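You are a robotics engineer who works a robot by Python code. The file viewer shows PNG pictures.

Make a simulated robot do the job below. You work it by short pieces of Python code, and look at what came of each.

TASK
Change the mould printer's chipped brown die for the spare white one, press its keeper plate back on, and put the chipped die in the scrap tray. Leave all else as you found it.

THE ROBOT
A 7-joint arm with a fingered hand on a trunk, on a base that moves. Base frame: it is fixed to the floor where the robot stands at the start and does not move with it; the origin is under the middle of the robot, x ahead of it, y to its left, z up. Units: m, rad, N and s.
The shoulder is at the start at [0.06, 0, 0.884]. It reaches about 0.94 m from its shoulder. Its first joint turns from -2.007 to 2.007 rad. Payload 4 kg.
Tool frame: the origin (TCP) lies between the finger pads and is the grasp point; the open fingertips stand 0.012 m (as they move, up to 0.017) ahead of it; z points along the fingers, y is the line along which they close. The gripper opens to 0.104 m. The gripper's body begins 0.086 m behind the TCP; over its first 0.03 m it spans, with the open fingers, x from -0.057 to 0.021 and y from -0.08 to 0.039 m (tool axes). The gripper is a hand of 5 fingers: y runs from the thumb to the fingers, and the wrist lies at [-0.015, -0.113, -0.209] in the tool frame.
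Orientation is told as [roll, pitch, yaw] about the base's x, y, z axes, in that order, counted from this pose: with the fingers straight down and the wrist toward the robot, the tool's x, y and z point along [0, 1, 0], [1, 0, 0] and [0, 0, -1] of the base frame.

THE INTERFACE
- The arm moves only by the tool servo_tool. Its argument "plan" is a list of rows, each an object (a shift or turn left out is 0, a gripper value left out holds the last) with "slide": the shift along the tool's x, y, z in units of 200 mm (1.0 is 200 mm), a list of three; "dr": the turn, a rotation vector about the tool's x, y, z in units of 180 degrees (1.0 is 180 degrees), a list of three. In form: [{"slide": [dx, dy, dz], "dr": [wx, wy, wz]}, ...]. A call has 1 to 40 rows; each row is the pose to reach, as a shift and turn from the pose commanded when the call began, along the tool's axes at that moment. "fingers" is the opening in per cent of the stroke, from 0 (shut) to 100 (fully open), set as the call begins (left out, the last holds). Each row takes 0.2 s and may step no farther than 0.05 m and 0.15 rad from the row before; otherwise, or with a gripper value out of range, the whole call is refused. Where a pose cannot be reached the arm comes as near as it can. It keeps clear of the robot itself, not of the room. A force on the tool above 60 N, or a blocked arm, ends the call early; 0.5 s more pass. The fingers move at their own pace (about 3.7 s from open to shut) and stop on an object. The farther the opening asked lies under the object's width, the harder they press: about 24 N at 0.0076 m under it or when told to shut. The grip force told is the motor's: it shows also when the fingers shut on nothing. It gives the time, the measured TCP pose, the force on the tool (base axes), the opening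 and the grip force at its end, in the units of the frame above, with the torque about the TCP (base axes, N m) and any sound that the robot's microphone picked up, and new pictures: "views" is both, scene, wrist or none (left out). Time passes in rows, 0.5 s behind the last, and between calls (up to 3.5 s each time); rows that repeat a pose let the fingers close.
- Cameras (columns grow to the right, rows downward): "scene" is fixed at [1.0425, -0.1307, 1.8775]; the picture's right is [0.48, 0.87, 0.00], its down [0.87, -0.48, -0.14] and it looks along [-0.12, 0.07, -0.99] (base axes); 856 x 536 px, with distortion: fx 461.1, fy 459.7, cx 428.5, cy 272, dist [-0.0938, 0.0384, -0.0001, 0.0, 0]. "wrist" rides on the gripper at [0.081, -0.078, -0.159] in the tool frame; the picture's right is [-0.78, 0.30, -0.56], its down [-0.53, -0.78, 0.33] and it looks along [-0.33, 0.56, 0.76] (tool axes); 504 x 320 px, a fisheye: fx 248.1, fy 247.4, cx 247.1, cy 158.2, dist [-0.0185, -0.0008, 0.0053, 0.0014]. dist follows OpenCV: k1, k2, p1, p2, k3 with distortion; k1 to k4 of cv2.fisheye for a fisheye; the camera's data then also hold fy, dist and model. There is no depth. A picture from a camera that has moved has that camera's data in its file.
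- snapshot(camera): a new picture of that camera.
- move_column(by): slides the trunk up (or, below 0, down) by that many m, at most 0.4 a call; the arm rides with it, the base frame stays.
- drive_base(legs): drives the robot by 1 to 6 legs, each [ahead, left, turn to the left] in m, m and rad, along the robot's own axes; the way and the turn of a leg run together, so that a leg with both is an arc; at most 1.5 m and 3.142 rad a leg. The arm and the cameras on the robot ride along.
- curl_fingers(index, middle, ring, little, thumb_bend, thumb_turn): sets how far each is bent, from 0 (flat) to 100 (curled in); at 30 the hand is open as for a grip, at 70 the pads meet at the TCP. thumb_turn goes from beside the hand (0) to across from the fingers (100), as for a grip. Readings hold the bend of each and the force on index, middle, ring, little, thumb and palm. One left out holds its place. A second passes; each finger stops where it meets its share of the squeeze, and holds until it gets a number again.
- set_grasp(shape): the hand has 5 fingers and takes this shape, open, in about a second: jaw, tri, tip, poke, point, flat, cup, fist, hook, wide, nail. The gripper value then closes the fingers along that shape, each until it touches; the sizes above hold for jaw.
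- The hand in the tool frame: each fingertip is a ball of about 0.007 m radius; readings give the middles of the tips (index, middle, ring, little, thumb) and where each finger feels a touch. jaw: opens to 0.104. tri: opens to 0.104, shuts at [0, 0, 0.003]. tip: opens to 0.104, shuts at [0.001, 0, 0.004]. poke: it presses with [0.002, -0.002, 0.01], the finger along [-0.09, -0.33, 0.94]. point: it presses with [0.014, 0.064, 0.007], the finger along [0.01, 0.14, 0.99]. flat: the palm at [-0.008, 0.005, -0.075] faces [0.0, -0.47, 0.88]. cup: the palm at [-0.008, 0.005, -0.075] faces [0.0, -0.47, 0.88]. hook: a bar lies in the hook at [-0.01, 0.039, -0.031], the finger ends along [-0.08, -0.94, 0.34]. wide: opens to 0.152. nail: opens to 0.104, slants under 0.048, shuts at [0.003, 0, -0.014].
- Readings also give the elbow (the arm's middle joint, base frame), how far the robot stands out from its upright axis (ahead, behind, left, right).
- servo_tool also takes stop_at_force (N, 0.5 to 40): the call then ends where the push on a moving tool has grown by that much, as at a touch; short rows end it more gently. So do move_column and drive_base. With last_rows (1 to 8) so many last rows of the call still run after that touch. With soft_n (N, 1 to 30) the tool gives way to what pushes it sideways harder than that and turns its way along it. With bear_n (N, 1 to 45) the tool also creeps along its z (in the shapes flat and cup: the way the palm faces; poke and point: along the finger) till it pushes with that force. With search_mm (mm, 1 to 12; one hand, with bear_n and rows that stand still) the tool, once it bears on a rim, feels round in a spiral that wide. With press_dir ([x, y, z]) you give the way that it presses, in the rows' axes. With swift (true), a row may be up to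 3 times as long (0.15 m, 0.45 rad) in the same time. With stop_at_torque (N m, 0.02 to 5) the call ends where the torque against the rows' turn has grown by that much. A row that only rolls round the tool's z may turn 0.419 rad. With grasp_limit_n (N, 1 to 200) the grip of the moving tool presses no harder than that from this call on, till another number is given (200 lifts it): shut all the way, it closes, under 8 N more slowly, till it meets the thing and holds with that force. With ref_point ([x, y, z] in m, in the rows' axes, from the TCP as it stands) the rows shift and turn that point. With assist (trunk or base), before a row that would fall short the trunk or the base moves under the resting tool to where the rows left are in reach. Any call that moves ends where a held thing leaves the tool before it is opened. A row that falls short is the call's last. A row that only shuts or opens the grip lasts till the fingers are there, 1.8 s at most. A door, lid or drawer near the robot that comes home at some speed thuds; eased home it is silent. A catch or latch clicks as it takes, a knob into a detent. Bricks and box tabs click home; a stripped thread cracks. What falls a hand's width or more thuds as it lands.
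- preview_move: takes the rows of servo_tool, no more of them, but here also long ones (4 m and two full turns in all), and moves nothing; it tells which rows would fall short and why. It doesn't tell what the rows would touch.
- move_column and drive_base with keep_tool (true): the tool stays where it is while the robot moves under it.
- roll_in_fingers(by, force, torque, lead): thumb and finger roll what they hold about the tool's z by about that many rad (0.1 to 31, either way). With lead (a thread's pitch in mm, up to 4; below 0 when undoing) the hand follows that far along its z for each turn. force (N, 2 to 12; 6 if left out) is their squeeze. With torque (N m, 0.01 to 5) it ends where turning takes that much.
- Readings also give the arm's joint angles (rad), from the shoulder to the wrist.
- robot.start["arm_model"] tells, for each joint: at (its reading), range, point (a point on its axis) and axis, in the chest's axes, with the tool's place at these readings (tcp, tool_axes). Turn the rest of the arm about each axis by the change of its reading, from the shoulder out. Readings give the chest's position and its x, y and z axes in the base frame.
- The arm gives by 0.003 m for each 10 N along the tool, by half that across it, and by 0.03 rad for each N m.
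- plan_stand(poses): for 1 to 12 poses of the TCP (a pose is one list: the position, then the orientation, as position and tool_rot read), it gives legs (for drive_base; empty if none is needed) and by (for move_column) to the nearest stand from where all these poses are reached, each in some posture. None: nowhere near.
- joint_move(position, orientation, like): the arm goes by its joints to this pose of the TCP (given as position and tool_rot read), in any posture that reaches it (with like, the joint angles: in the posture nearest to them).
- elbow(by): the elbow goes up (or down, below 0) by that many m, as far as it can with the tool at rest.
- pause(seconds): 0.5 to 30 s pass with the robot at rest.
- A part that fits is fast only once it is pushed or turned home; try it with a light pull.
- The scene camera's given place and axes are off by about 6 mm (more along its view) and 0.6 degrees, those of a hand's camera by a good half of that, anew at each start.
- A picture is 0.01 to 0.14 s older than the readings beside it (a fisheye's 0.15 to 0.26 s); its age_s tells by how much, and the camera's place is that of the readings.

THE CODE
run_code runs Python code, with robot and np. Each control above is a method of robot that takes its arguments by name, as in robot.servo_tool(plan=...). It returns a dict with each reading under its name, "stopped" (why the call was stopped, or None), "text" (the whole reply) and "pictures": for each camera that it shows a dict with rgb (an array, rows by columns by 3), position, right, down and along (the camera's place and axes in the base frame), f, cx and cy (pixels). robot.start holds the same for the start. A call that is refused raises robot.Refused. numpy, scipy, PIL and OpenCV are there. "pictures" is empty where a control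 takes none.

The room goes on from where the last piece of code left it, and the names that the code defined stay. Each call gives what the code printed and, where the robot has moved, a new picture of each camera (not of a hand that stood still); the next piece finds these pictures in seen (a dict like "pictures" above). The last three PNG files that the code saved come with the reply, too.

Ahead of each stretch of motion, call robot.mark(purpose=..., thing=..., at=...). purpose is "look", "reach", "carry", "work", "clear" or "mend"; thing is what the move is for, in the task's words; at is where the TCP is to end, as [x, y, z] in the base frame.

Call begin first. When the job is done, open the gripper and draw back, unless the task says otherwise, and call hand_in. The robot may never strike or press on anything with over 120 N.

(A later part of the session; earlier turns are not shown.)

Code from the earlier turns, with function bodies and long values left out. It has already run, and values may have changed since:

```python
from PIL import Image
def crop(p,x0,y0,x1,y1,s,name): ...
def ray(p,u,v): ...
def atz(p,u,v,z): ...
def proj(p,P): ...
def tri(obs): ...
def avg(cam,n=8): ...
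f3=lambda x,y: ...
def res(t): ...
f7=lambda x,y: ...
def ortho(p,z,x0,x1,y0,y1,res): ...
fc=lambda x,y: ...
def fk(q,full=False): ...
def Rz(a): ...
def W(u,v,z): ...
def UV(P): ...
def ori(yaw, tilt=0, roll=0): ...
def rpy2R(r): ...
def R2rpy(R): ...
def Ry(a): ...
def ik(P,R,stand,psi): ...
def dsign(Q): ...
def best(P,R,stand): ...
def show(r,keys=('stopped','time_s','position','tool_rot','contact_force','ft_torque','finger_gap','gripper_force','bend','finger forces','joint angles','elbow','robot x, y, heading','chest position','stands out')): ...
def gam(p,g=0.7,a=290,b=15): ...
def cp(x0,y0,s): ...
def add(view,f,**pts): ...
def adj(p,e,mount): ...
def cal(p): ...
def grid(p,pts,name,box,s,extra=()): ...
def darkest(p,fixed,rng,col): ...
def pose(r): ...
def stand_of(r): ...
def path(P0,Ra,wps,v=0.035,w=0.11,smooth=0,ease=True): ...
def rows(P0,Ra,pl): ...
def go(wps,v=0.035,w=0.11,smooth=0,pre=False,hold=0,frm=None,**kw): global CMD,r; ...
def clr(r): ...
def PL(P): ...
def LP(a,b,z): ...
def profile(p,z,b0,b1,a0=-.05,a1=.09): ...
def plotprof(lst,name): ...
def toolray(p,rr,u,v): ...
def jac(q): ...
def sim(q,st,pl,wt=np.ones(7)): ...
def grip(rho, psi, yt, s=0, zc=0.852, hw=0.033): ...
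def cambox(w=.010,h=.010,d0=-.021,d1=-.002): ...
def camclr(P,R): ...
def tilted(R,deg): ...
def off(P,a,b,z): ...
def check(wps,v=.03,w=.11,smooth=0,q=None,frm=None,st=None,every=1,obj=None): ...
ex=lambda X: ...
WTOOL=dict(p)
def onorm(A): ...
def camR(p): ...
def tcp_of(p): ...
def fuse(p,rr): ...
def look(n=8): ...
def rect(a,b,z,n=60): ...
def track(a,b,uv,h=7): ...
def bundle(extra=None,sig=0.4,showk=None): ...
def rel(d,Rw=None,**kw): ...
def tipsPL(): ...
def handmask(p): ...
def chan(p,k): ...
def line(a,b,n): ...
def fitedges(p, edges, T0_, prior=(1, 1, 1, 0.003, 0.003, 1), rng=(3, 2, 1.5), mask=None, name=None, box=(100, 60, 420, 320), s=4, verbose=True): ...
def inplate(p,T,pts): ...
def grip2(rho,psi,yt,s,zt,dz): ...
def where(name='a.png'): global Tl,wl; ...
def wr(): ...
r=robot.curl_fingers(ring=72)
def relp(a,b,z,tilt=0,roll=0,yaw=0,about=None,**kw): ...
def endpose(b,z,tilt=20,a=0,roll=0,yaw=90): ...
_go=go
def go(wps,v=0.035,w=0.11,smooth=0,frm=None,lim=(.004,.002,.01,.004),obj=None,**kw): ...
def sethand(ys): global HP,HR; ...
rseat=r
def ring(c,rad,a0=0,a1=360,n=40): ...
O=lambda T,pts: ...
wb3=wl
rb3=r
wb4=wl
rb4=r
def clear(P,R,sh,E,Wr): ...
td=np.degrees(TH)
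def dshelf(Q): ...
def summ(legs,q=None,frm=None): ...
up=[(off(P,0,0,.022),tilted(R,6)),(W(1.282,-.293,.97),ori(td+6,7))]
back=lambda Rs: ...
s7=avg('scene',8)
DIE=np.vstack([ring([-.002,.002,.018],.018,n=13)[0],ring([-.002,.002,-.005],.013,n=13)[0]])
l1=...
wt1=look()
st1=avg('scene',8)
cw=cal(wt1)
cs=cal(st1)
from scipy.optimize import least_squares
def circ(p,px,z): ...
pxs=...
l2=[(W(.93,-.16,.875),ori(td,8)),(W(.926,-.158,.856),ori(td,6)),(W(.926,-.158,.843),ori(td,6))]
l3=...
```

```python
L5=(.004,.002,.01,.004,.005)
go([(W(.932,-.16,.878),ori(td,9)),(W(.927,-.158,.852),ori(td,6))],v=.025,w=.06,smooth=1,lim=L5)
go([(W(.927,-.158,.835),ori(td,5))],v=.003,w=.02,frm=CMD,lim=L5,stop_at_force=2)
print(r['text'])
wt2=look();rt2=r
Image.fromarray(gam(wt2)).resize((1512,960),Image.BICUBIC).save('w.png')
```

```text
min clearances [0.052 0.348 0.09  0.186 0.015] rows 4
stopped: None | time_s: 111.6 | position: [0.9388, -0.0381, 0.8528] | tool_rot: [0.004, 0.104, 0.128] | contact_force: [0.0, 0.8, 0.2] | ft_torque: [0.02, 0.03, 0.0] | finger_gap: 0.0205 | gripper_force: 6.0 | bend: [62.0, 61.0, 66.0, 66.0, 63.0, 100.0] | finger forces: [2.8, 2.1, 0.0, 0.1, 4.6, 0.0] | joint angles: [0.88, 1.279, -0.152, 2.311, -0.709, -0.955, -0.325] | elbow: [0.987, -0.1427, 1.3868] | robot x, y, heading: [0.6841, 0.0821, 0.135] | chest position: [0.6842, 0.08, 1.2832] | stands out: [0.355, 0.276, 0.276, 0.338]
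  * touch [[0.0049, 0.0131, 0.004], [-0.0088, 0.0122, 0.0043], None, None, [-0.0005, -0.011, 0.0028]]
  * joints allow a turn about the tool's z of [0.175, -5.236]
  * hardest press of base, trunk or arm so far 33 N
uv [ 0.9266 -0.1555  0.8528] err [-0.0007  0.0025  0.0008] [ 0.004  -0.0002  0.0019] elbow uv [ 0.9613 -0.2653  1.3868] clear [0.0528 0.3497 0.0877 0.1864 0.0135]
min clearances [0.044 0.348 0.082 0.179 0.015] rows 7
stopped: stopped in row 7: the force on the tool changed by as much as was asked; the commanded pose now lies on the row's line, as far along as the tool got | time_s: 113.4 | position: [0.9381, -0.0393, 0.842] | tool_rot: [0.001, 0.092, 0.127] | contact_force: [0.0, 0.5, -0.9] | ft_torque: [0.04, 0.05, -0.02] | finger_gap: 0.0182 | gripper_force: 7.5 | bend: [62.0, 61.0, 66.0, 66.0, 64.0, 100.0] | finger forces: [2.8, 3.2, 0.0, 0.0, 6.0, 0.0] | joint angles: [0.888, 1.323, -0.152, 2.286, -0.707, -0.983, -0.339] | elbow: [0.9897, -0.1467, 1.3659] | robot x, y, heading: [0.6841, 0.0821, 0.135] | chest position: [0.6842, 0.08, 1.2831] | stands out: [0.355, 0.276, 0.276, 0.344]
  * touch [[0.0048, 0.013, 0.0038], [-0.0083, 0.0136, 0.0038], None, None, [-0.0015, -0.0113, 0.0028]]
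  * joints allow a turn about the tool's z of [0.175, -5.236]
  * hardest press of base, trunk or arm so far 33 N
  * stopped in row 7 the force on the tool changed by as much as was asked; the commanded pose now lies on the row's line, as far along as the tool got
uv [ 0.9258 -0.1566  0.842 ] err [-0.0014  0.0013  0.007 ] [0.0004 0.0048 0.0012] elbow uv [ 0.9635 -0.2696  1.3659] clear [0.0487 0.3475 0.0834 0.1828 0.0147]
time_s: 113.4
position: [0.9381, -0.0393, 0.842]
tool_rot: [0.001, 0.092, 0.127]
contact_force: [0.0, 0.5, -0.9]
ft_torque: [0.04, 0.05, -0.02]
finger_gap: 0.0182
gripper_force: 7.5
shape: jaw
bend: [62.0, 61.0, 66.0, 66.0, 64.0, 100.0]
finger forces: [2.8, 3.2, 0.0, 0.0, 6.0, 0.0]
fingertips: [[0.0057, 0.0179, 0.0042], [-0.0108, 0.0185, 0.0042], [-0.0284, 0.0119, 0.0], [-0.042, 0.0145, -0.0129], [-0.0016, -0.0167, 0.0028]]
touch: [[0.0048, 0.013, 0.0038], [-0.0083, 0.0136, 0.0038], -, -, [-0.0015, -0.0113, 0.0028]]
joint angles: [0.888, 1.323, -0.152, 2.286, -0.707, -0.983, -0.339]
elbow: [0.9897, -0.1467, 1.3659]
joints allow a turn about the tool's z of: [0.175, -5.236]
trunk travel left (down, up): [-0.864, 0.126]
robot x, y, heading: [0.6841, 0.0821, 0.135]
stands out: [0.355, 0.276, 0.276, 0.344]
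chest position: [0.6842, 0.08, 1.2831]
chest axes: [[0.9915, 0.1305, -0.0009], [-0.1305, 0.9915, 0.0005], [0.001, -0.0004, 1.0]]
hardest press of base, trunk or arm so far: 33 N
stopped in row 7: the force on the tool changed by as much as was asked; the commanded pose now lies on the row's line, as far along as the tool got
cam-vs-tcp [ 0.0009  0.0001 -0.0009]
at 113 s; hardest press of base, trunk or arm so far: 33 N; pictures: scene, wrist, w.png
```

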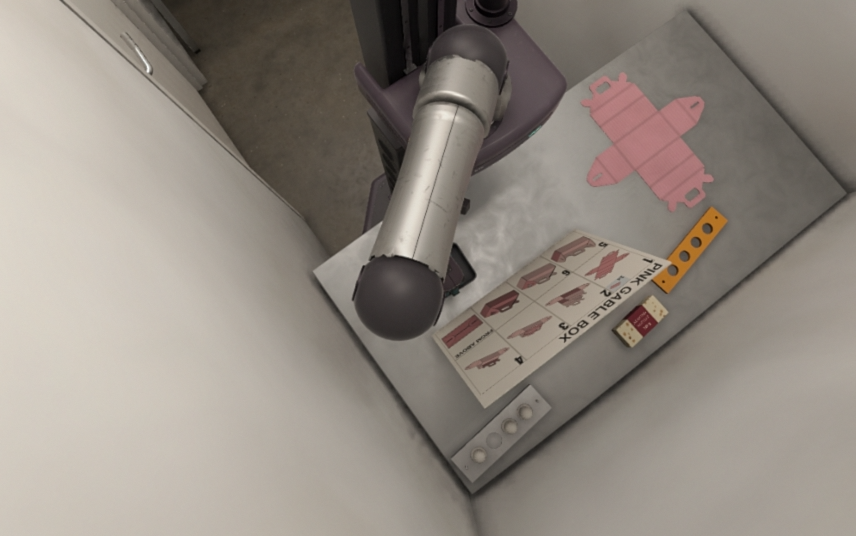

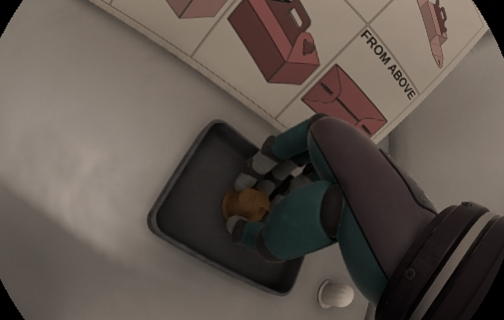

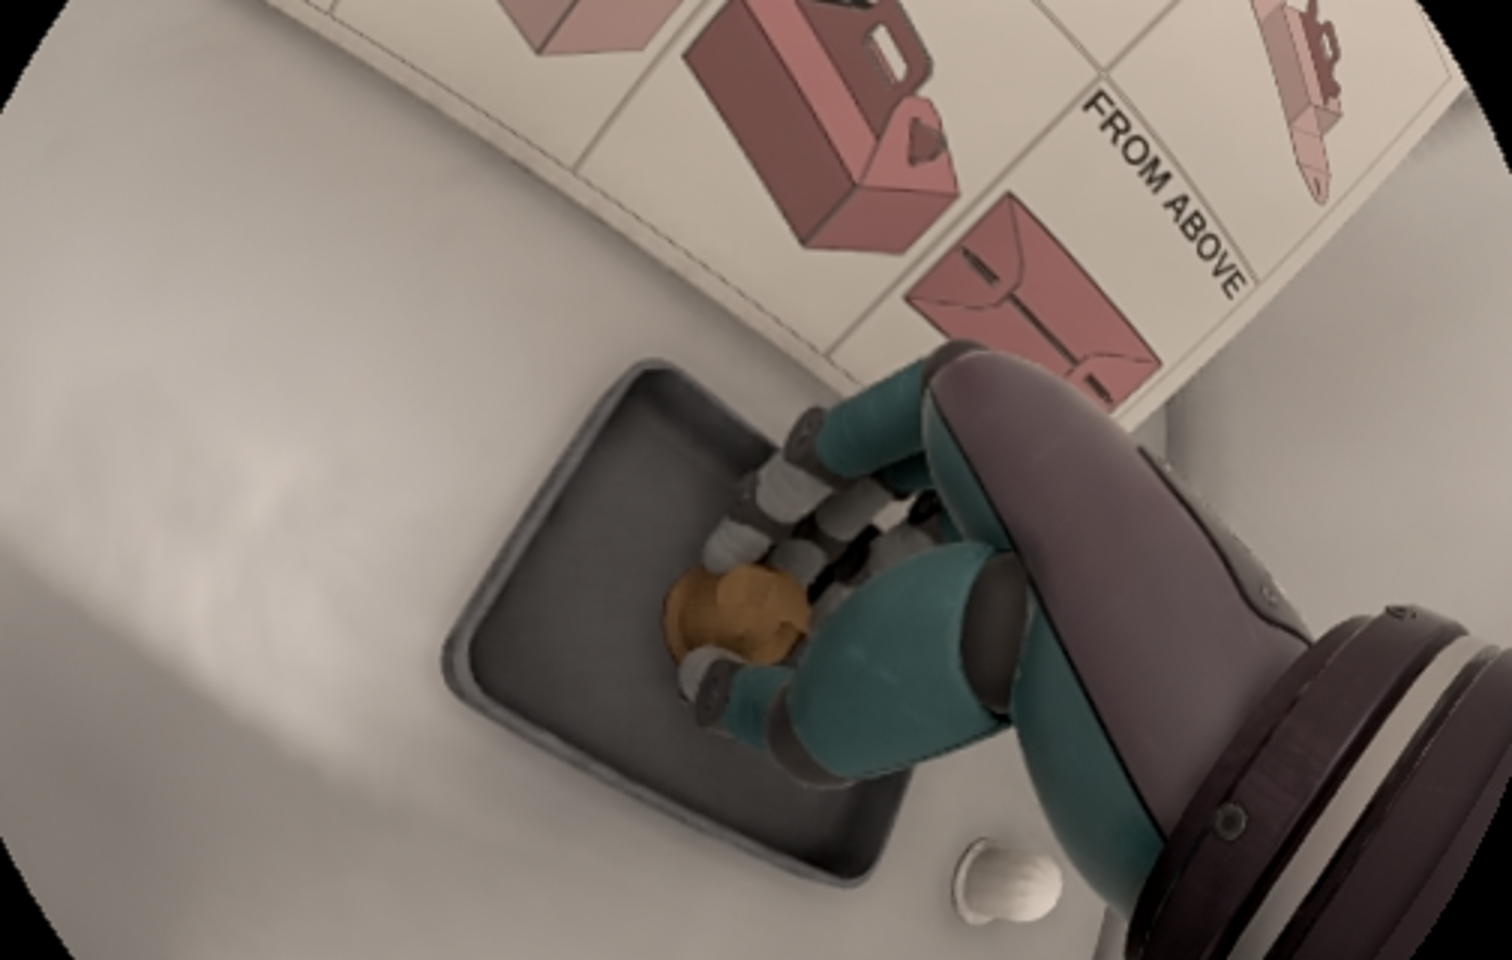

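```python
crop(gam(wt2),305,260,365,320,14,'a.png')
P,R=pose(r)
robot.mark(purpose='clear',thing='chipped brown die',at=[round(float(x),3) for x in W(.93,-.16,.88)])
sethand([.029]*4+[-.029])
go([(P,R)],fingers=42,lim=L5)
Rs=ori(td-10)
PS=W(.8884,-.301,.826)
Pg=PS+Rs@np.array([.002,-.002,0])+[0,0,.0141]
robot.mark(purpose='reach',thing='spare white die',at=[round(float(x),3) for x in Pg])
l3=[(P+R@[0,0,-.032],R),(W(.932,-.18,.886),ori(td-2,8)),(W(.918,-.245,.888),ori(td-6,6)),(Pg+[0,0,.034],Rs)]
check(l3,v=.022,w=.06,smooth=.8)
go(l3,v=.022,w=.06,smooth=.8,lim=L5,frm=(P,R))
ws1=look();rs1=r
Image.fromarray(gam(ws1)).resize((1512,960),Image.BICUBIC).save('w.png')
```

```text
min clearances [0.043 0.348 0.085 0.183 0.015] rows 1
stopped: None | time_s: 114.7 | position: [0.9381, -0.0394, 0.8424] | tool_rot: [0.001, 0.092, 0.127] | contact_force: [0.0, 0.0, -0.4] | ft_torque: [-0.03, -0.03, 0.02] | finger_gap: 0.044 | gripper_force: 0.2 | bend: [53.0, 51.0, 53.0, 54.0, 54.0, 100.0] | finger forces: [0.0, 0.3, 0.0, 0.0, 0.0, 0.0] | joint angles: [0.888, 1.321, -0.152, 2.286, -0.707, -0.983, -0.339] | elbow: [0.9892, -0.1452, 1.369] | robot x, y, heading: [0.6841, 0.0821, 0.135] | chest position: [0.6842, 0.08, 1.2831] | stands out: [0.355, 0.276, 0.276, 0.344]
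  * mean force [-0.13, 0.1, -0.2]
  * joints allow a turn about the tool's z of [0.175, -5.236]
  * hardest press of base, trunk or arm so far 33 N
uv [ 0.9258 -0.1567  0.8424] err [ 0.     -0.0001  0.0004] [0. 0. 0.] elbow uv [ 0.9632 -0.268   1.369 ] clear [0.0435 0.3478 0.085  0.183  0.0147]
0 [ 0.927 -0.157  0.853] E [ 0.961 -0.265  1.384] clr [0.048 0.35  0.088 0.187 0.014] [ 0.89  1.28 -0.16  2.31 -0.72 -0.97 -0.33]  
1 [ 0.929 -0.161  0.871] E [ 0.957 -0.258  1.409] clr [0.055 0.354 0.095 0.194 0.012] [ 0.88  1.2  -0.16  2.34 -0.74 -0.93 -0.29]  
2 [ 0.93  -0.175  0.882] E [ 0.949 -0.251  1.431] clr [0.058 0.362 0.102 0.196 0.011] [ 0.89  1.13 -0.17  2.34 -0.77 -0.85 -0.23]  
3 [ 0.929 -0.195  0.886] E [ 0.938 -0.254  1.442] clr [0.062 0.369 0.099 0.198 0.011] [ 0.92  1.1  -0.18  2.31 -0.83 -0.81 -0.17]  
4 [ 0.924 -0.215  0.887] E [ 0.924 -0.262  1.445] clr [0.067 0.373 0.091 0.203 0.008] [ 0.97  1.09 -0.19  2.28 -0.9  -0.79 -0.13]  
5 [ 0.92  -0.235  0.887] E [ 0.911 -0.269  1.447] clr [0.072 0.379 0.084 0.208 0.016] [ 1.02  1.09 -0.2   2.24 -0.97 -0.78 -0.08]  
6 [ 0.912 -0.254  0.885] E [ 0.897 -0.279  1.443] clr [0.079 0.387 0.074 0.215 0.028] [ 1.08  1.1  -0.22  2.2  -1.03 -0.8  -0.05]  
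7 [ 0.902 -0.272  0.881] E [ 0.882 -0.292  1.435] clr [0.09  0.399 0.061 0.224 0.043] [ 1.14  1.12 -0.23  2.16 -1.09 -0.84 -0.03]  
8 [ 0.892 -0.29   0.876] E [ 0.867 -0.303  1.426] clr [0.101 0.411 0.05  0.233 0.06 ] [ 1.2   1.15 -0.25  2.11 -1.14 -0.88 -0.01]  
9 [ 0.887 -0.299  0.874] E [ 0.859 -0.307  1.422] clr [0.107 0.417 0.046 0.238 0.069] [ 1.22  1.16 -0.26  2.09 -1.16 -0.9   0.01]  
min clearances [0.048 0.35  0.045 0.187 0.008] rows 10
stopped: None | time_s: 117.3 | position: [0.9164, -0.1855, 0.8728] | tool_rot: [0.003, -0.002, -0.05] | contact_force: [0.0, -0.2, -0.7] | ft_torque: [-0.02, 0.01, -0.03] | finger_gap: 0.0426 | gripper_force: 0.0 | bend: [53.0, 53.0, 53.0, 54.0, 54.0, 100.0] | finger forces: [0.0, 0.1, 0.1, 0.0, 0.0, 0.0] | joint angles: [1.222, 1.173, -0.262, 2.086, -1.164, -0.911, 0.007] | elbow: [0.8892, -0.1982, 1.4176] | robot x, y, heading: [0.6841, 0.0821, 0.135] | chest position: [0.6829, 0.0787, 1.2843] | stands out: [0.276, 0.276, 0.276, 0.377]
  * joints allow a turn about the tool's z of [5.411, -4.887]
  * hardest press of base, trunk or arm so far 33 N
uv [ 0.8859 -0.2989  0.8728] err [-0.0008 -0.0003 -0.0013] [ 0.0029 -0.0021 -0.0011] elbow uv [ 0.8573 -0.3081  1.4176] clear [0.1073 0.4177 0.0449 0.2384 0.0694]
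cam-vs-tcp [-0.0006 -0.0007 -0.0013]
at 117 s; hardest press of base, trunk or arm so far: 33 N; pictures: scene, wrist, a.png, w.png
```

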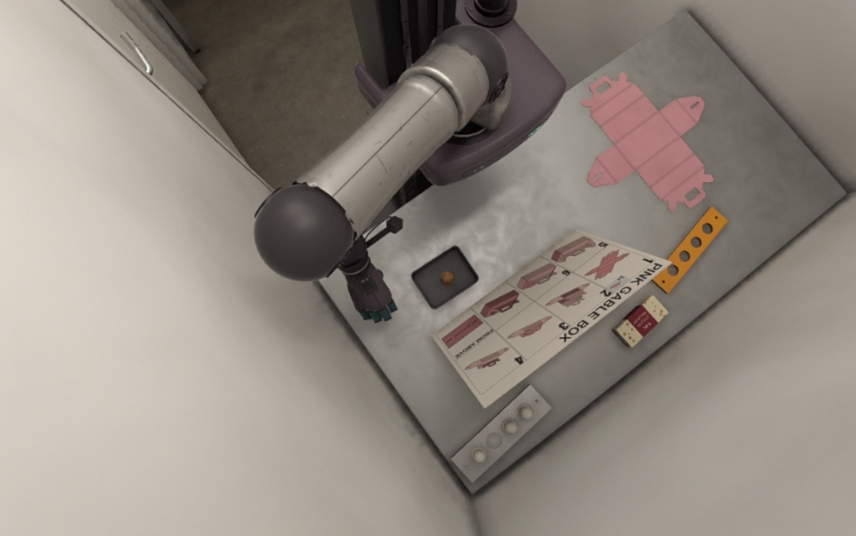

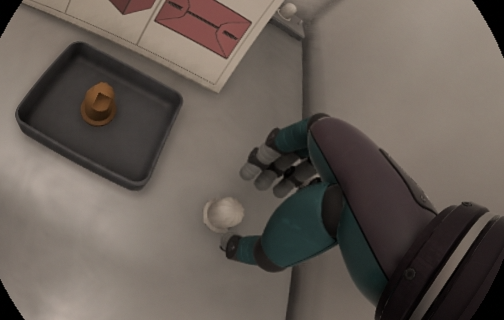

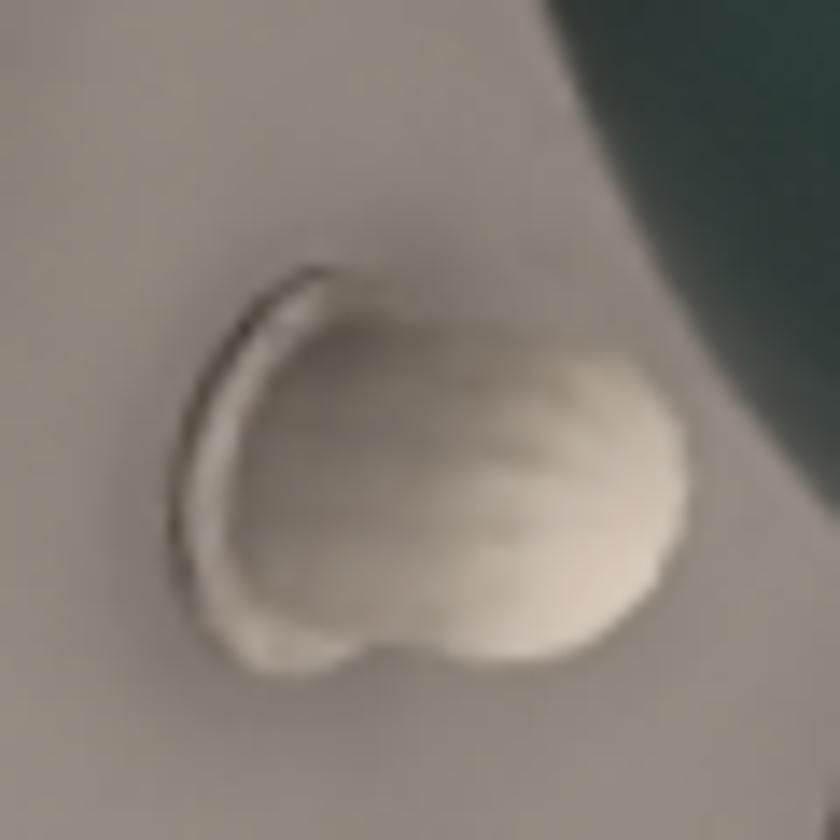

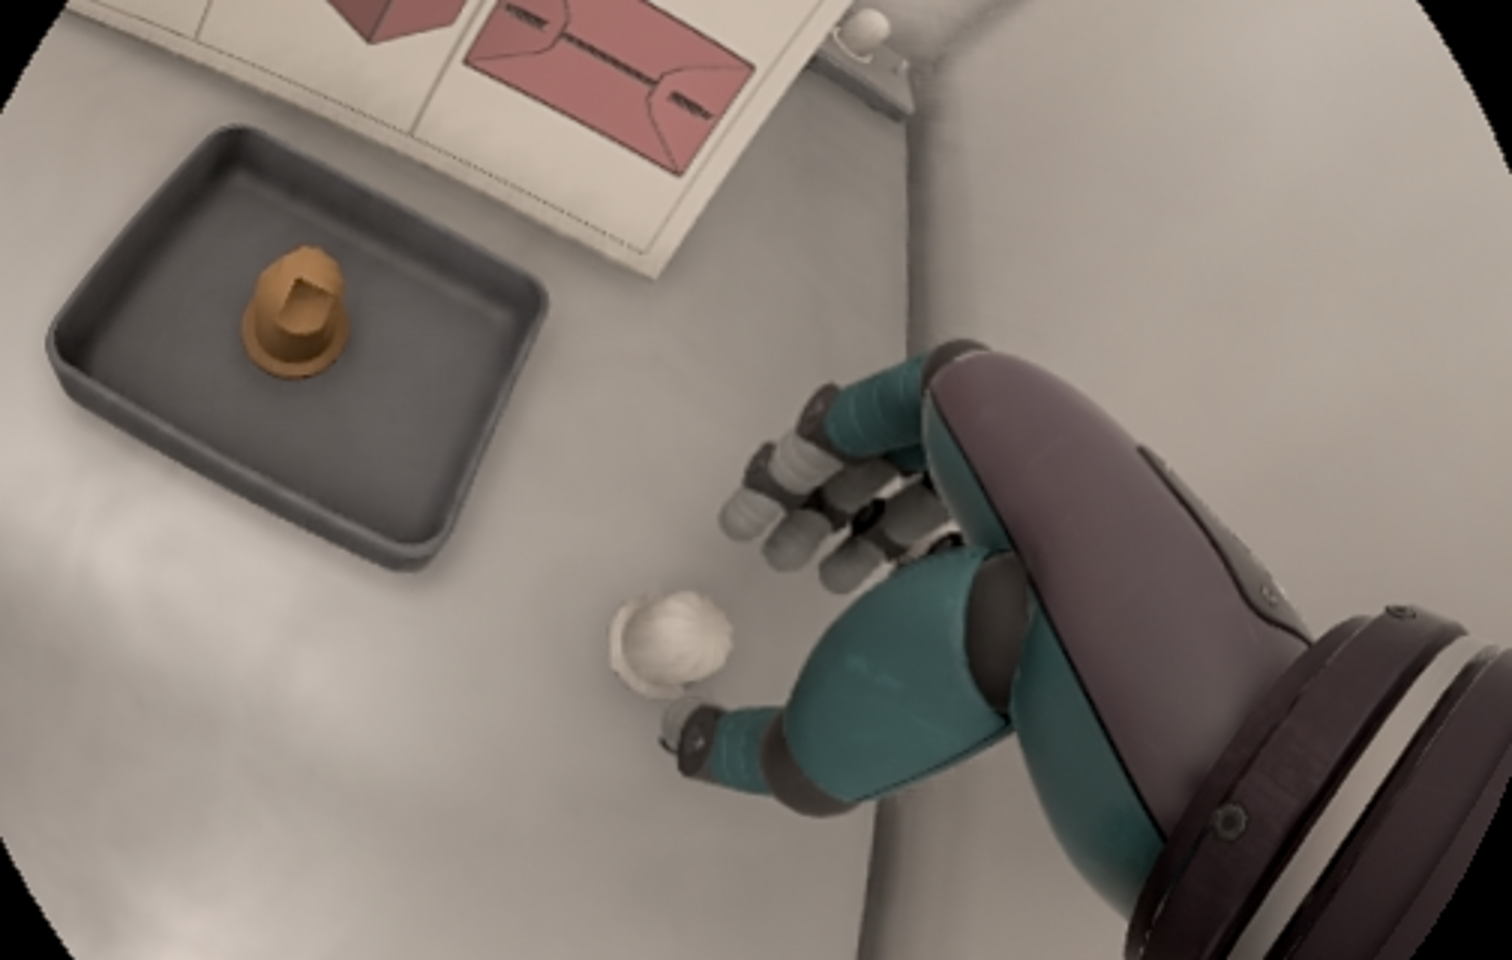

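```python
px2=[(305+x/14-.5,260+y/14-.5) for x,y in [(325,280),(275,305),(235,355),(200,430),(187,500),(190,570),(215,635),(275,678),(335,668)]]
for z in (.822,.825,.828):
    c,rad,e=circ(cal(wt2),px2,z);print(UV(c).round(4),round(rad,4),round(e,4))
grid(cal(ws1),ring(PS,.0171,n=25)[0],'a.png',(190,180,260,250),12,extra=[(ring(PS,.013,n=25)[0],(0,0,255))])
ss1=avg('scene',8)
im=np.dstack([gam(ss1)[...,0],gam(s7)[...,1],gam(s7)[...,2]]);crop(im,390,230,500,330,8,'b.png')
print(r['fingertips'])
```

```text
[ 0.8879 -0.3047  0.822 ] 0.0174 0.0003
[ 0.8876 -0.3009  0.825 ] 0.0171 0.0003
[ 0.8872 -0.2972  0.828 ] 0.0168 0.0003
[[0.006, 0.0283, 0.004], [-0.0113, 0.0292, 0.0034], [-0.0281, 0.0297, -0.0011], [-0.0422, 0.0314, -0.0118], [0.0003, -0.0302, 0.0023]]
at 117 s; hardest press of base, trunk or arm so far: 33 N; pictures: a.png, b.png
```

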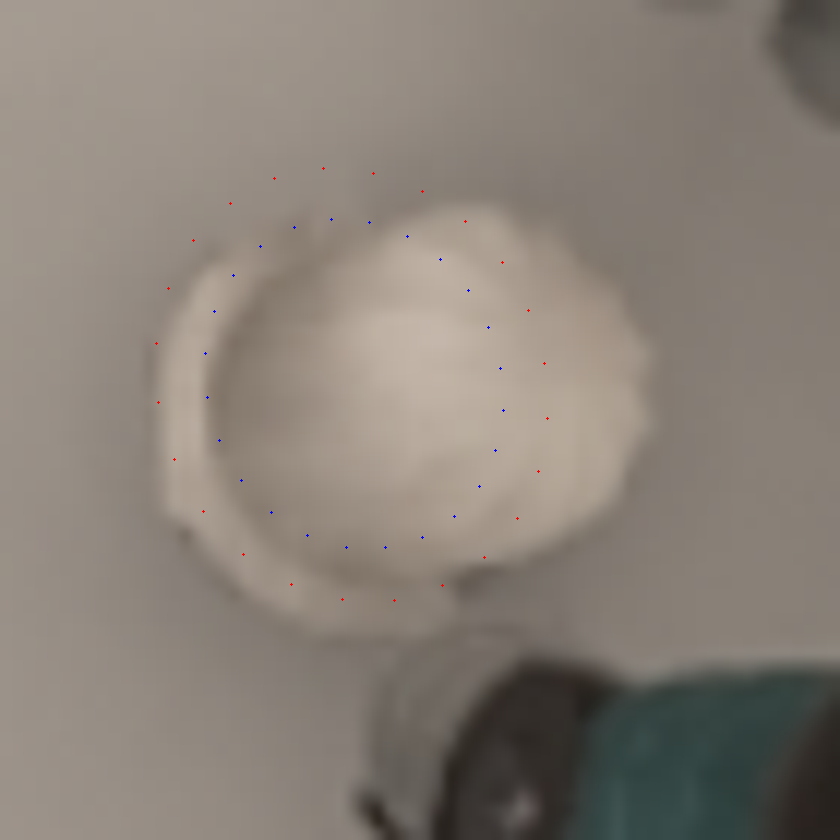

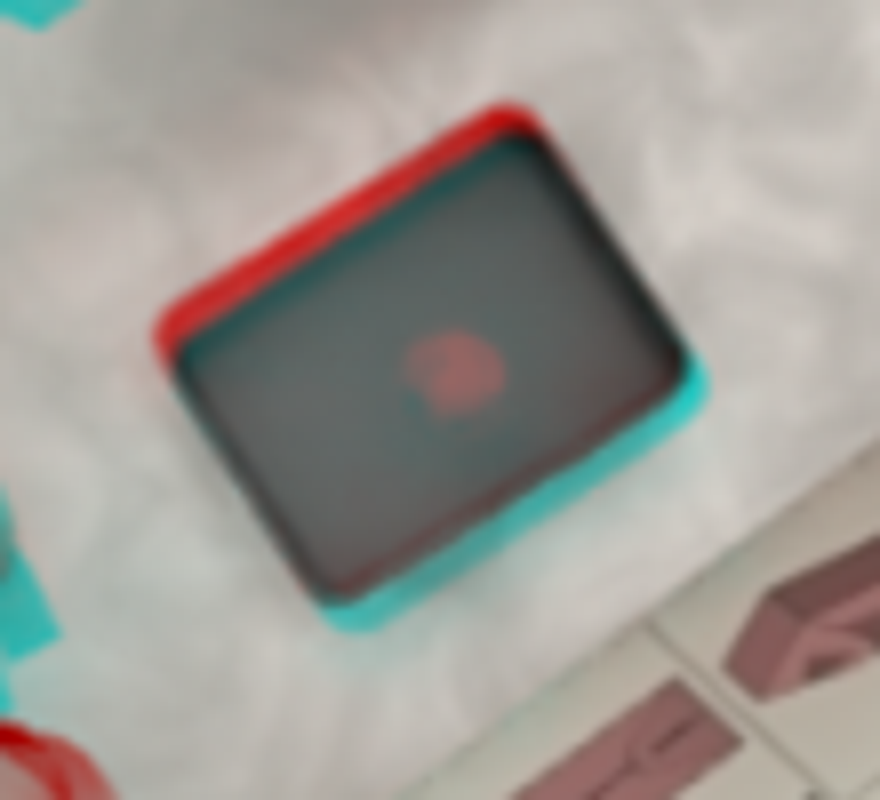

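```python
px3=[(190+x/12-.5,180+y/12-.5) for x,y in [(205,262),(175,315),(158,390),(160,470),(175,520),(240,590),(310,630),(380,638),(440,625)]]
P,R=pose(r)
for z in (.823,.825,.827):
    c,rad,e=circ(cal(ws1),px3,z);print(UV(c).round(4),round(rad,4),round(e,4),'tool',(R.T@(c-P)).round(4))
crop(gam(wb3),200,160,290,250,10,'a.png')
crop(gam(wb4),200,160,290,250,10,'b.png')
```

```text
[ 0.8861 -0.3029  0.823 ] 0.0172 0.0005 tool [-0.004   0.0008  0.0498]
[ 0.8855 -0.3019  0.825 ] 0.017 0.0005 tool [-0.0032  0.      0.0478]
[ 0.8849 -0.301   0.827 ] 0.0168 0.0005 tool [-0.0024 -0.0007  0.0458]
at 117 s; hardest press of base, trunk or arm so far: 33 N; pictures: a.png, b.png
```

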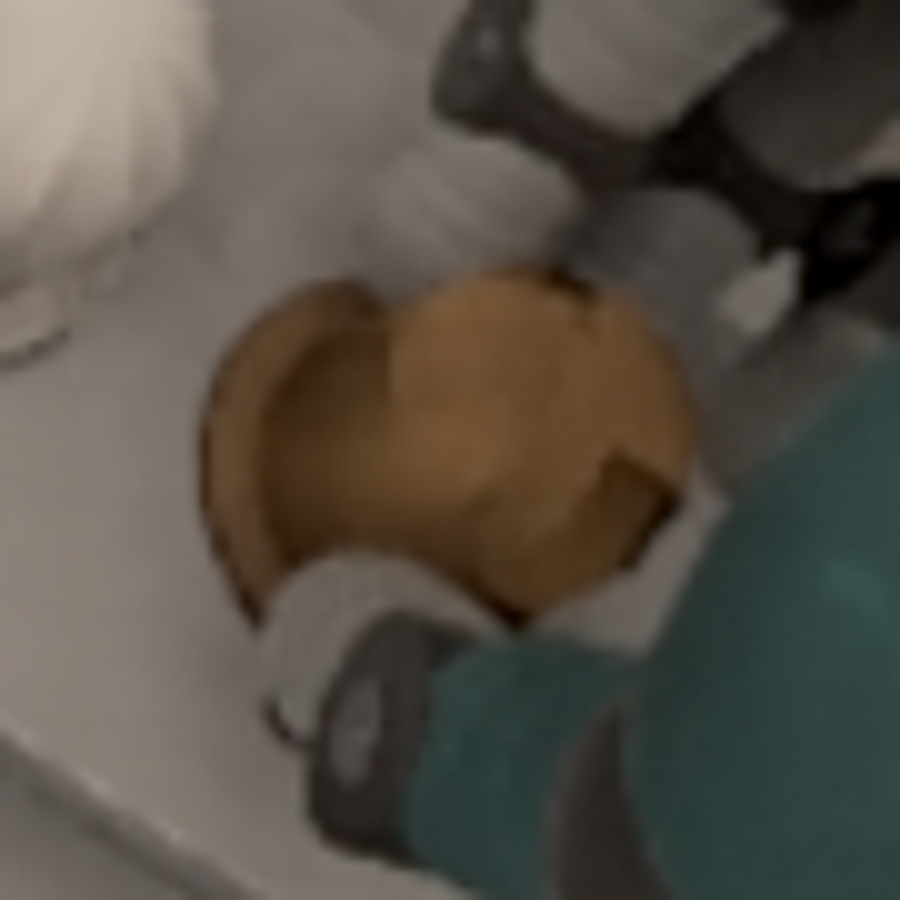

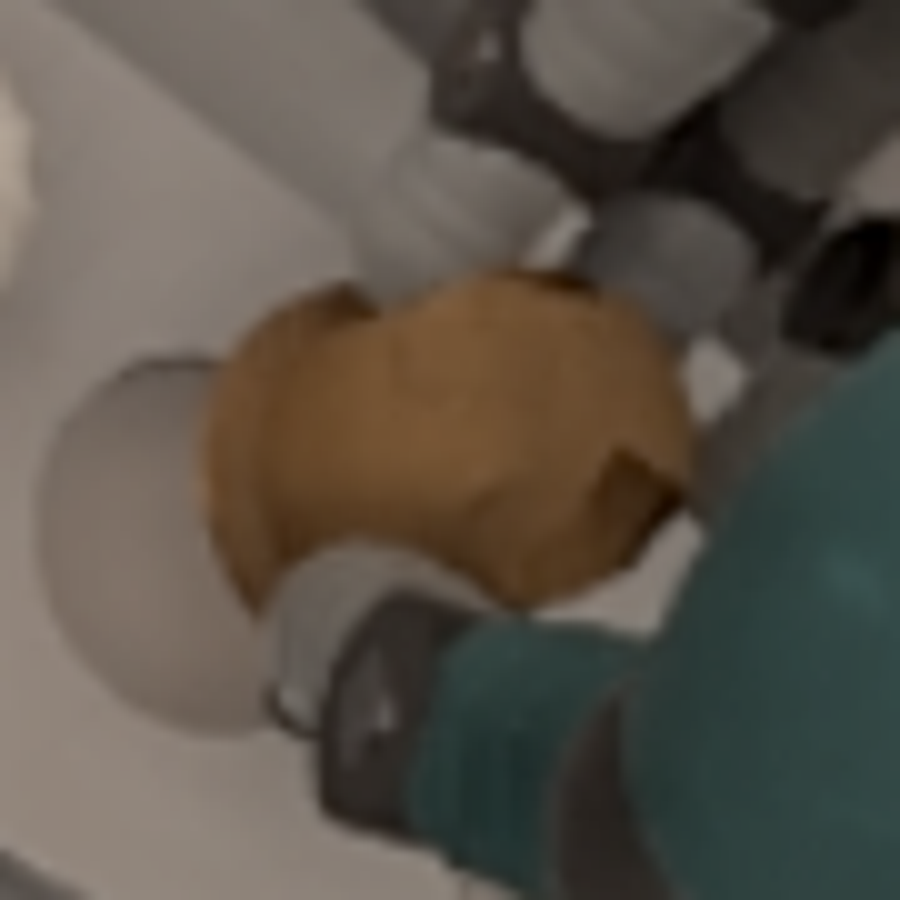

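```python
pxb=[(200+x/10-.5,160+y/10-.5) for x,y in [(330,285),(280,305),(235,350),(210,410),(208,480),(222,550),(250,605)]]
Pb,Rb=pose(rb3)
c,rad,e=circ(cal(wb3),pxb,.8385);print('brown',round(rad,4),round(e,4),'tool',(Rb.T@(c-Pb)).round(4),PL(c))
P,R=pose(r)
PS,_,_=circ(cal(ws1),px3,.8247)
Pg=PS+Rs@np.array([.002,-.0015,0])+[0,0,.0138]
go([(Pg+[0,0,.018],Rs),(Pg,Rs)],v=.014,w=.05,smooth=.5,lim=L5,fingers=38)
ws2=look();rs2=r
crop(gam(ws2),200,160,290,250,10,'a.png')
print(r['fingertips'],r['finger forces'])
```

```text
brown 0.0171 0.0002 tool [-0.0021  0.0008  0.0141] [-0.0016 -0.022   0.8385]
min clearances [0.096 0.418 0.031 0.222 0.072] rows 4
stopped: None | time_s: 118.6 | position: [0.9152, -0.1887, 0.8399] | tool_rot: [0.003, -0.002, -0.05] | contact_force: [-0.1, 0.0, -0.2] | ft_torque: [-0.01, -0.01, 0.04] | finger_gap: 0.0389 | gripper_force: 0.0 | bend: [55.0, 55.0, 55.0, 55.0, 55.0, 100.0] | finger forces: [0.1, 0.1, 0.0, 0.0, 0.1, 0.0] | joint angles: [1.232, 1.276, -0.248, 2.014, -1.122, -0.922, -0.03] | elbow: [0.8918, -0.2121, 1.3864] | robot x, y, heading: [0.6841, 0.0821, 0.135] | chest position: [0.6829, 0.0786, 1.2843] | stands out: [0.276, 0.276, 0.276, 0.388]
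  * joints allow a turn about the tool's z of [5.411, -4.887]
  * hardest press of base, trunk or arm so far 33 N
uv [ 0.8843 -0.3019  0.8399] err [ 0.0001 -0.0021  0.0014] [ 0.0029 -0.0021 -0.0011] elbow uv [ 0.8582 -0.3222  1.3864] clear [0.0977 0.4193 0.0308 0.2233 0.0873]
cam-vs-tcp [-0.      0.0006 -0.0011]
[[0.0063, 0.0268, 0.0033], [-0.0108, 0.0264, 0.0048], [-0.0284, 0.028, 0.0005], [-0.0416, 0.0289, -0.0125], [-0.0003, -0.0284, 0.0034]] [0.1, 0.1, 0.0, 0.0, 0.1, 0.0]
at 119 s; hardest press of base, trunk or arm so far: 33 N; pictures: scene, wrist, a.png
```

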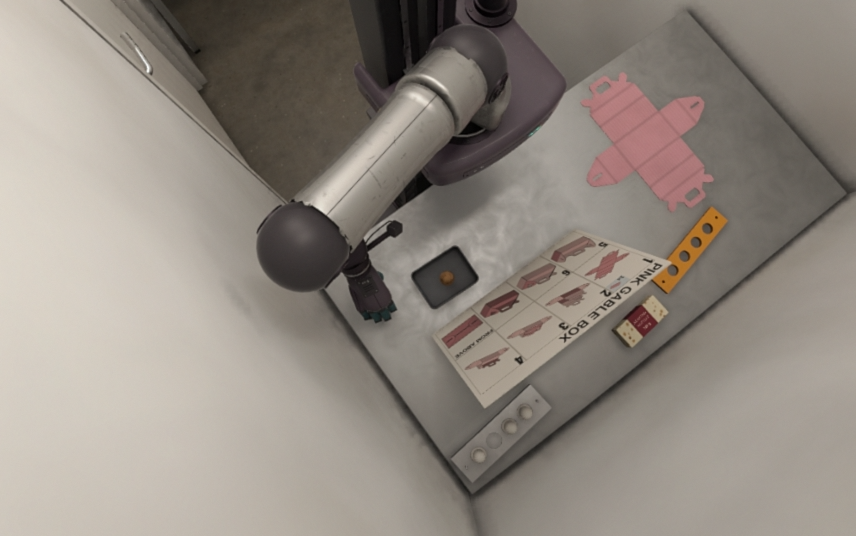

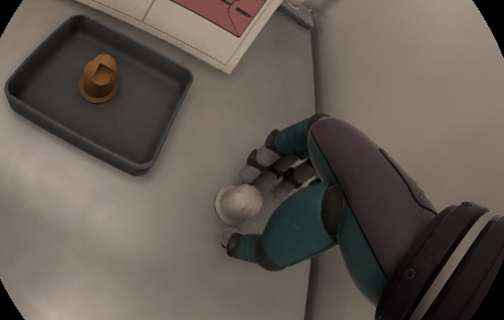

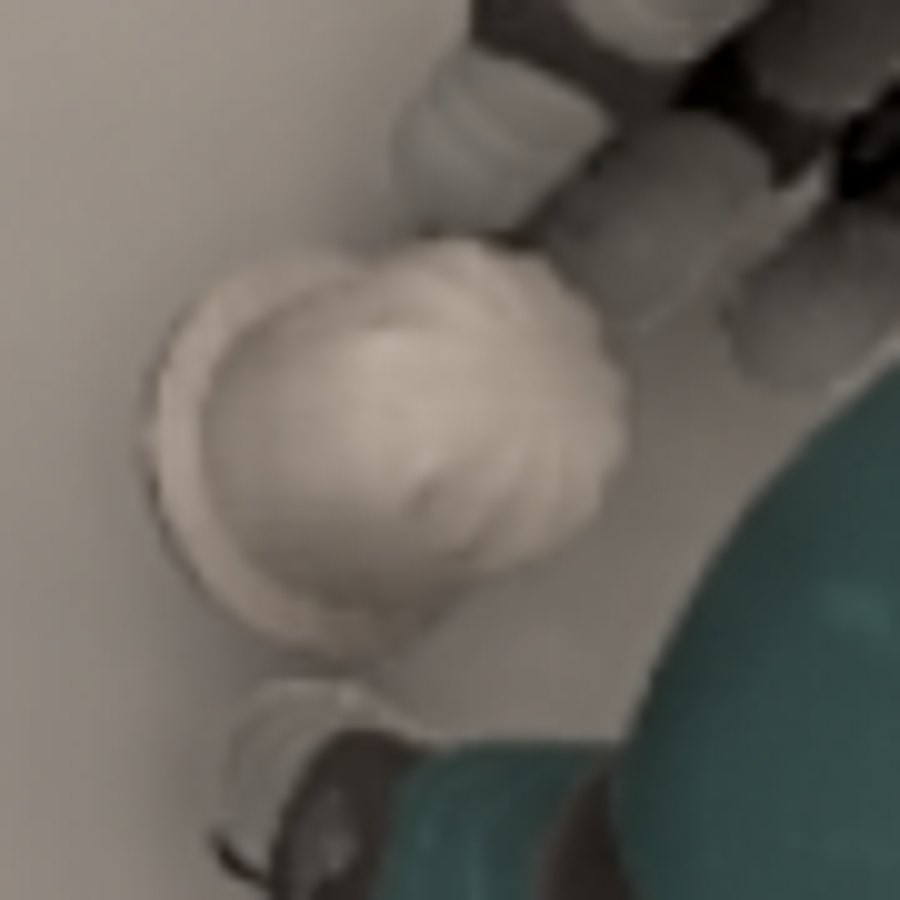

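```python
def toolcam(p):
    q=dict(p);q['position']=np.array(WTOOL['position']);q['right'],q['down'],q['along']=camR(WTOOL).T;return cal(q)
def circT(p,px,z):
    q=toolcam(p);return circ(q,px,z)
px4=[(200+x/10-.5,160+y/10-.5) for x,y in [(290,247),(235,270),(190,325),(160,400),(160,470),(178,540),(215,595),(270,640),(340,660)]]
print('brown',circT(wb3,pxb,.0141))
for z in (.013,.015,.017): print(circT(ws2,px4,z))
```

```text
brown (array([-0.003 ,  0.0016,  0.0141]), np.float64(0.017127454755494605), np.float64(0.0002210972430177066))
(array([0.002 , 0.0014, 0.013 ]), np.float64(0.017311604911715697), np.float64(0.00037757065954869065))
(array([0.0011, 0.0024, 0.015 ]), np.float64(0.017517583279262595), np.float64(0.0003820631022260698))
(array([0.0001, 0.0033, 0.017 ]), np.float64(0.017723561646745652), np.float64(0.0003865555448917708))
at 119 s; hardest press of base, trunk or arm so far: 33 N; pictures: none, as the robot has not moved
```

```python
P,R=pose(r)
go([(P+R@[.0035,.0008,.001],R)],lim=L5,fingers=16,grasp_limit_n=8,hold=5)
ws3=look();rs3=r
crop(gam(ws3),200,160,290,250,10,'a.png')
print(r['fingertips'])
```

```text
min clearances [0.095 0.418 0.031 0.221 0.085] rows 1
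stopped: None | time_s: 120.1 | position: [0.9175, -0.1849, 0.8402] | tool_rot: [0.003, -0.002, -0.05] | contact_force: [0.9, 0.3, 0.1] | ft_torque: [-0.01, 0.02, 0.01] | finger_gap: 0.0208 | gripper_force: 8.3 | bend: [62.0, 62.0, 66.0, 66.0, 62.0, 100.0] | finger forces: [4.1, 1.4, 0.1, 0.1, 6.0, 0.0] | joint angles: [1.229, 1.278, -0.243, 2.021, -1.11, -0.923, -0.04] | elbow: [0.8965, -0.2089, 1.3828] | robot x, y, heading: [0.6841, 0.0821, 0.135] | chest position: [0.6829, 0.0786, 1.2843] | stands out: [0.276, 0.276, 0.276, 0.388]
  * mean force [0.11, -0.03, 0.0]
  * touch [[0.0038, 0.0127, 0.0041], [-0.0087, 0.0137, 0.0027], None, None, [0.0004, -0.0105, 0.003]]
  * joints allow a turn about the tool's z of [5.411, -4.887]
  * hardest press of base, trunk or arm so far 33 N
uv [ 0.8871 -0.2984  0.8402] err [0.0013 0.0003 0.0013] [0. 0. 0.] elbow uv [ 0.8632 -0.3196  1.3828] clear [0.0944 0.4165 0.0334 0.2208 0.0843]
cam-vs-tcp [-0.0011 -0.0005 -0.0023]
[[0.006, 0.0168, 0.004], [-0.0116, 0.0179, 0.0039], [-0.0281, 0.0118, 0.0003], [-0.0421, 0.0137, -0.0111], [0.0008, -0.0171, 0.002]]
at 120 s; hardest press of base, trunk or arm so far: 33 N; pictures: scene, wrist, a.png
```

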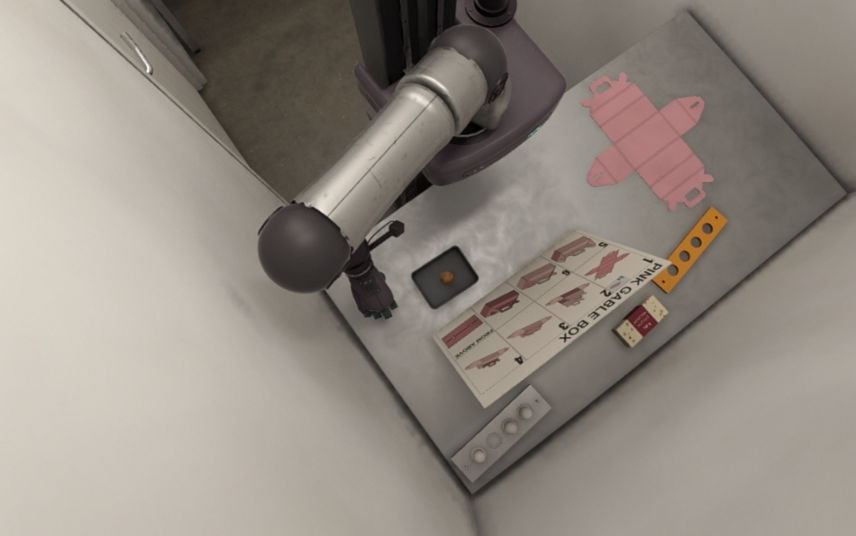

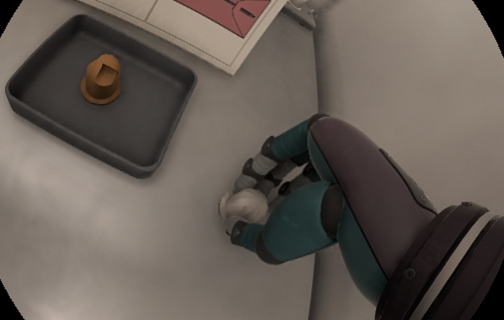

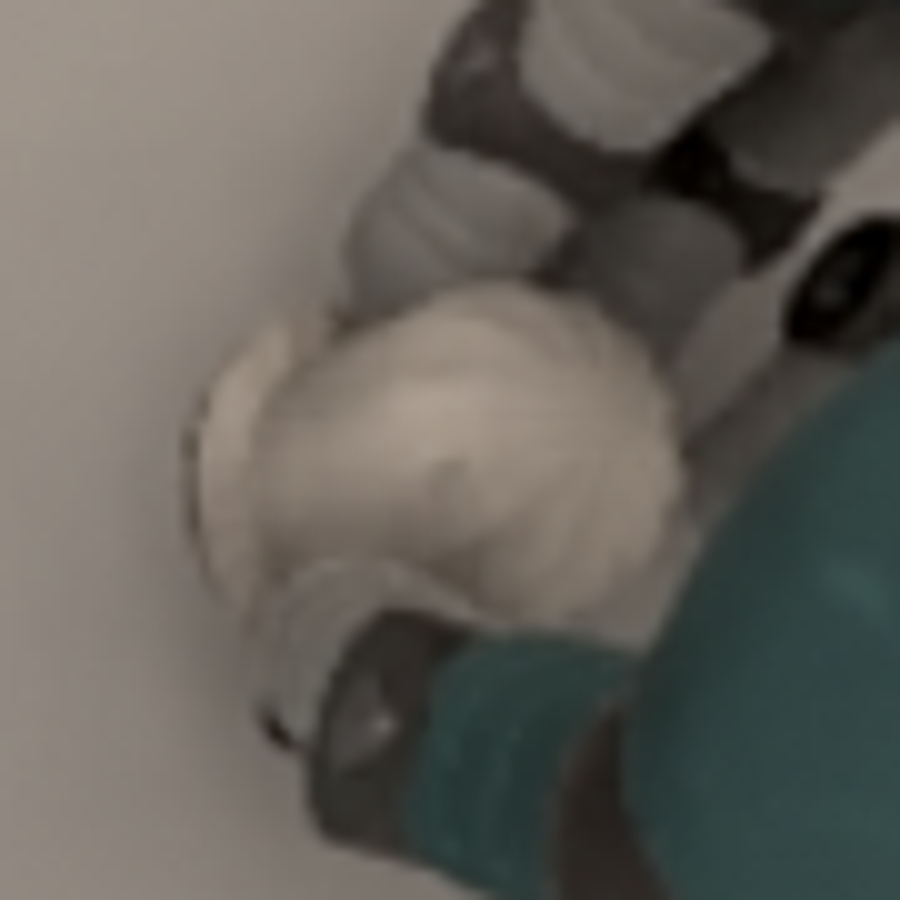

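```python
sethand([.018,.019,.012,.0145,-.017])
P,R=pose(r);P4,R4=pose(rb4)
tail=[up[1],up[0],(P4,R4),(P4-[0,0,.03],R4)]
C={}
C['strip']=[(P+[0,0,.04],R),(W(1.0,-.31,.97),ori(td,3)),(W(1.1,-.312,1.0),ori(td,5)),(W(1.23,-.31,1.01),ori(td+2,6))]
C['strip yaw']=[(P+[0,0,.04],R),(W(.96,-.3,.96),ori(td+8,6)),(W(1.1,-.305,1.03),ori(td+8,8)),(W(1.23,-.305,1.03),ori(td+6,8))]
C['strip hi']=[(P+[0,0,.04],R),(W(.93,-.29,1.0),ori(td+5,8)),(W(1.08,-.305,1.07),ori(td+3,10)),(W(1.23,-.305,1.05),ori(td+3,8))]
C['strip hi2']=[(P+[0,0,.04],R),(W(.94,-.28,1.02),ori(td+10,12)),(W(1.08,-.3,1.08),ori(td+6,12)),(W(1.23,-.305,1.05),ori(td+3,8))]
C['over']=[(P+[0,0,.04],R),(W(.96,-.26,1.03),ori(td+3,12)),(W(1.09,-.25,1.14),ori(td+2,14)),(W(1.19,-.26,1.16),ori(td,14)),(W(1.255,-.285,1.10),ori(td,10))]
C['over2']=[(P+[0,0,.04],R),(W(1.0,-.25,1.03),ori(td+3,12)),(W(1.1,-.25,1.14),ori(td+2,14)),(W(1.19,-.26,1.16),ori(td,14)),(W(1.255,-.285,1.10),ori(td,10))]
for k,l in C.items():
    print(k);summ([l+tail])
```

```text
strip
  n 22 min [0.012 0.015 0.035 0.009 0.069] E [ 1.03 -0.21  1.35] q [ 0.63  1.38 -0.03  1.17 -1.78 -0.51  1.1 ] q1max 1.22 |q6|min 0.51 err 0.000
strip yaw
  n 24 min [0.011 0.015 0.034 0.009 0.069] E [ 1.03 -0.2   1.35] q [ 0.6   1.38 -0.07  1.17 -1.74 -0.53  1.09] q1max 1.22 |q6|min 0.53 err 0.000
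strip hi
  n 25 min [0.012 0.015 0.037 0.009 0.067] E [ 1.03 -0.2   1.35] q [ 0.62  1.38 -0.04  1.17 -1.77 -0.52  1.1 ] q1max 1.22 |q6|min 0.52 err 0.000
strip hi2
  n 26 min [0.012 0.015 0.036 0.009 0.065] E [ 1.03 -0.2   1.35] q [ 0.61  1.38 -0.05  1.17 -1.76 -0.52  1.09] q1max 1.22 |q6|min 0.52 err 0.000
over
  n 30 min [0.016 0.015 0.036 0.009 0.056] E [ 1.01 -0.23  1.35] q [ 0.7   1.38  0.09  1.17 -1.93 -0.44  1.14] q1max 1.22 |q6|min 0.44 err 0.000
over2
  n 29 min [0.016 0.015 0.037 0.009 0.056] E [ 1.01 -0.23  1.35] q [ 0.71  1.38  0.11  1.17 -1.96 -0.43  1.16] q1max 1.22 |q6|min 0.43 err 0.000
at 120 s; hardest press of base, trunk or arm so far: 33 N; pictures: none, as the robot has not moved
```

```python
for vv in (-.21,-.19,-.175,-.16):
  for yy in (0,10):
    l=[(P+[0,0,.04],R),(W(.95,-.25,.94),ori(td-2,9)),(W(1.0,vv,1.0),ori(td+yy,12)),(W(1.09,vv-.005,1.13),ori(td+yy,14)),(W(1.19,-.235,1.165),ori(td,14)),(W(1.255,-.28,1.10),ori(td,10))]
    print(vv,yy);summ([l+tail])
# window for the plate pose in both postures
Pp,Rp=pose(rseat);st=stand_of(r)
sethand([.032]*4+[-.032])
for psi in (30,40,50,60,70,75):
    q,sh,E,Wr=ik(Pp,Rp,st,np.radians(psi))
    print(psi,UV(E).round(3),q.round(2),clear(Pp,Rp,sh,E,Wr).round(3))
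sethand([.018,.019,.012,.0145,-.017])
```

```text
-0.21 0
  n 30 min [0.018 0.015 0.037 0.009 0.046] E [ 1.   -0.24  1.35] q [ 0.76  1.39  0.2   1.17 -2.09 -0.38  1.21] q1max 1.22 |q6|min 0.34 err 0.000
-0.21 10
  n 30 min [0.017 0.015 0.037 0.009 0.046] E [ 1.   -0.24  1.35] q [ 0.73  1.38  0.15  1.17 -2.01 -0.41  1.17] q1max 1.22 |q6|min 0.41 err 0.000
-0.19 0
  n 31 min [0.019 0.015 0.037 0.009 0.046] E [ 0.99 -0.25  1.35] q [ 0.78  1.39  0.23  1.17 -2.14 -0.36  1.24] q1max 1.22 |q6|min 0.29 err 0.000
-0.19 10
  n 31 min [0.017 0.015 0.037 0.009 0.046] E [ 1.   -0.24  1.35] q [ 0.75  1.39  0.17  1.17 -2.04 -0.4   1.19] q1max 1.22 |q6|min 0.40 err 0.000
-0.175 0
  n 31 min [0.02  0.015 0.037 0.01  0.046] E [ 0.99 -0.25  1.34] q [ 0.8   1.4   0.26  1.17 -2.2  -0.35  1.27] q1max 1.22 |q6|min 0.24 err 0.000
-0.175 10
  n 31 min [0.018 0.015 0.037 0.01  0.046] E [ 1.   -0.24  1.35] q [ 0.76  1.39  0.19  1.17 -2.08 -0.38  1.21] q1max 1.22 |q6|min 0.37 err 0.000
-0.16 0
  n 32 min [0.02  0.015 0.037 0.009 0.046] E [ 0.98 -0.26  1.34] q [ 0.82  1.4   0.29  1.17 -2.25 -0.34  1.3 ] q1max 1.22 |q6|min 0.19 err 0.000
-0.16 10
  n 32 min [0.019 0.015 0.037 0.009 0.046] E [ 0.99 -0.25  1.35] q [ 0.77  1.39  0.22  1.17 -2.12 -0.37  1.23] q1max 1.22 |q6|min 0.33 err 0.000
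30 [ 0.961 -0.28   1.331] [ 0.91  1.44  0.48  1.21  0.46  0.23 -1.48] [0.009 0.009 0.053 0.032 0.203]
40 [ 0.939 -0.299  1.312] [ 0.99  1.49  0.64  1.21 -0.12  0.21 -1.04] [0.01  0.009 0.053 0.032 0.196]
50 [ 0.917 -0.313  1.29 ] [ 1.07  1.56  0.78  1.21 -0.65  0.25 -0.64] [0.011 0.009 0.04  0.032 0.189]
60 [ 0.896 -0.323  1.264] [ 1.14  1.63  0.92  1.21 -1.02  0.33 -0.41] [0.012 0.009 0.03  0.032 0.181]
70 [ 0.878 -0.328  1.235] [ 1.19  1.71  1.06  1.21 -1.27  0.42 -0.29] [0.012 0.009 0.025 0.032 0.174]
75 [ 0.869 -0.329  1.219] [ 1.21  1.76  1.13  1.21 -1.37  0.47 -0.26] [0.012 0.009 0.024 0.032 0.17 ]
at 120 s; hardest press of base, trunk or arm so far: 33 N; pictures: none, as the robot has not moved
```

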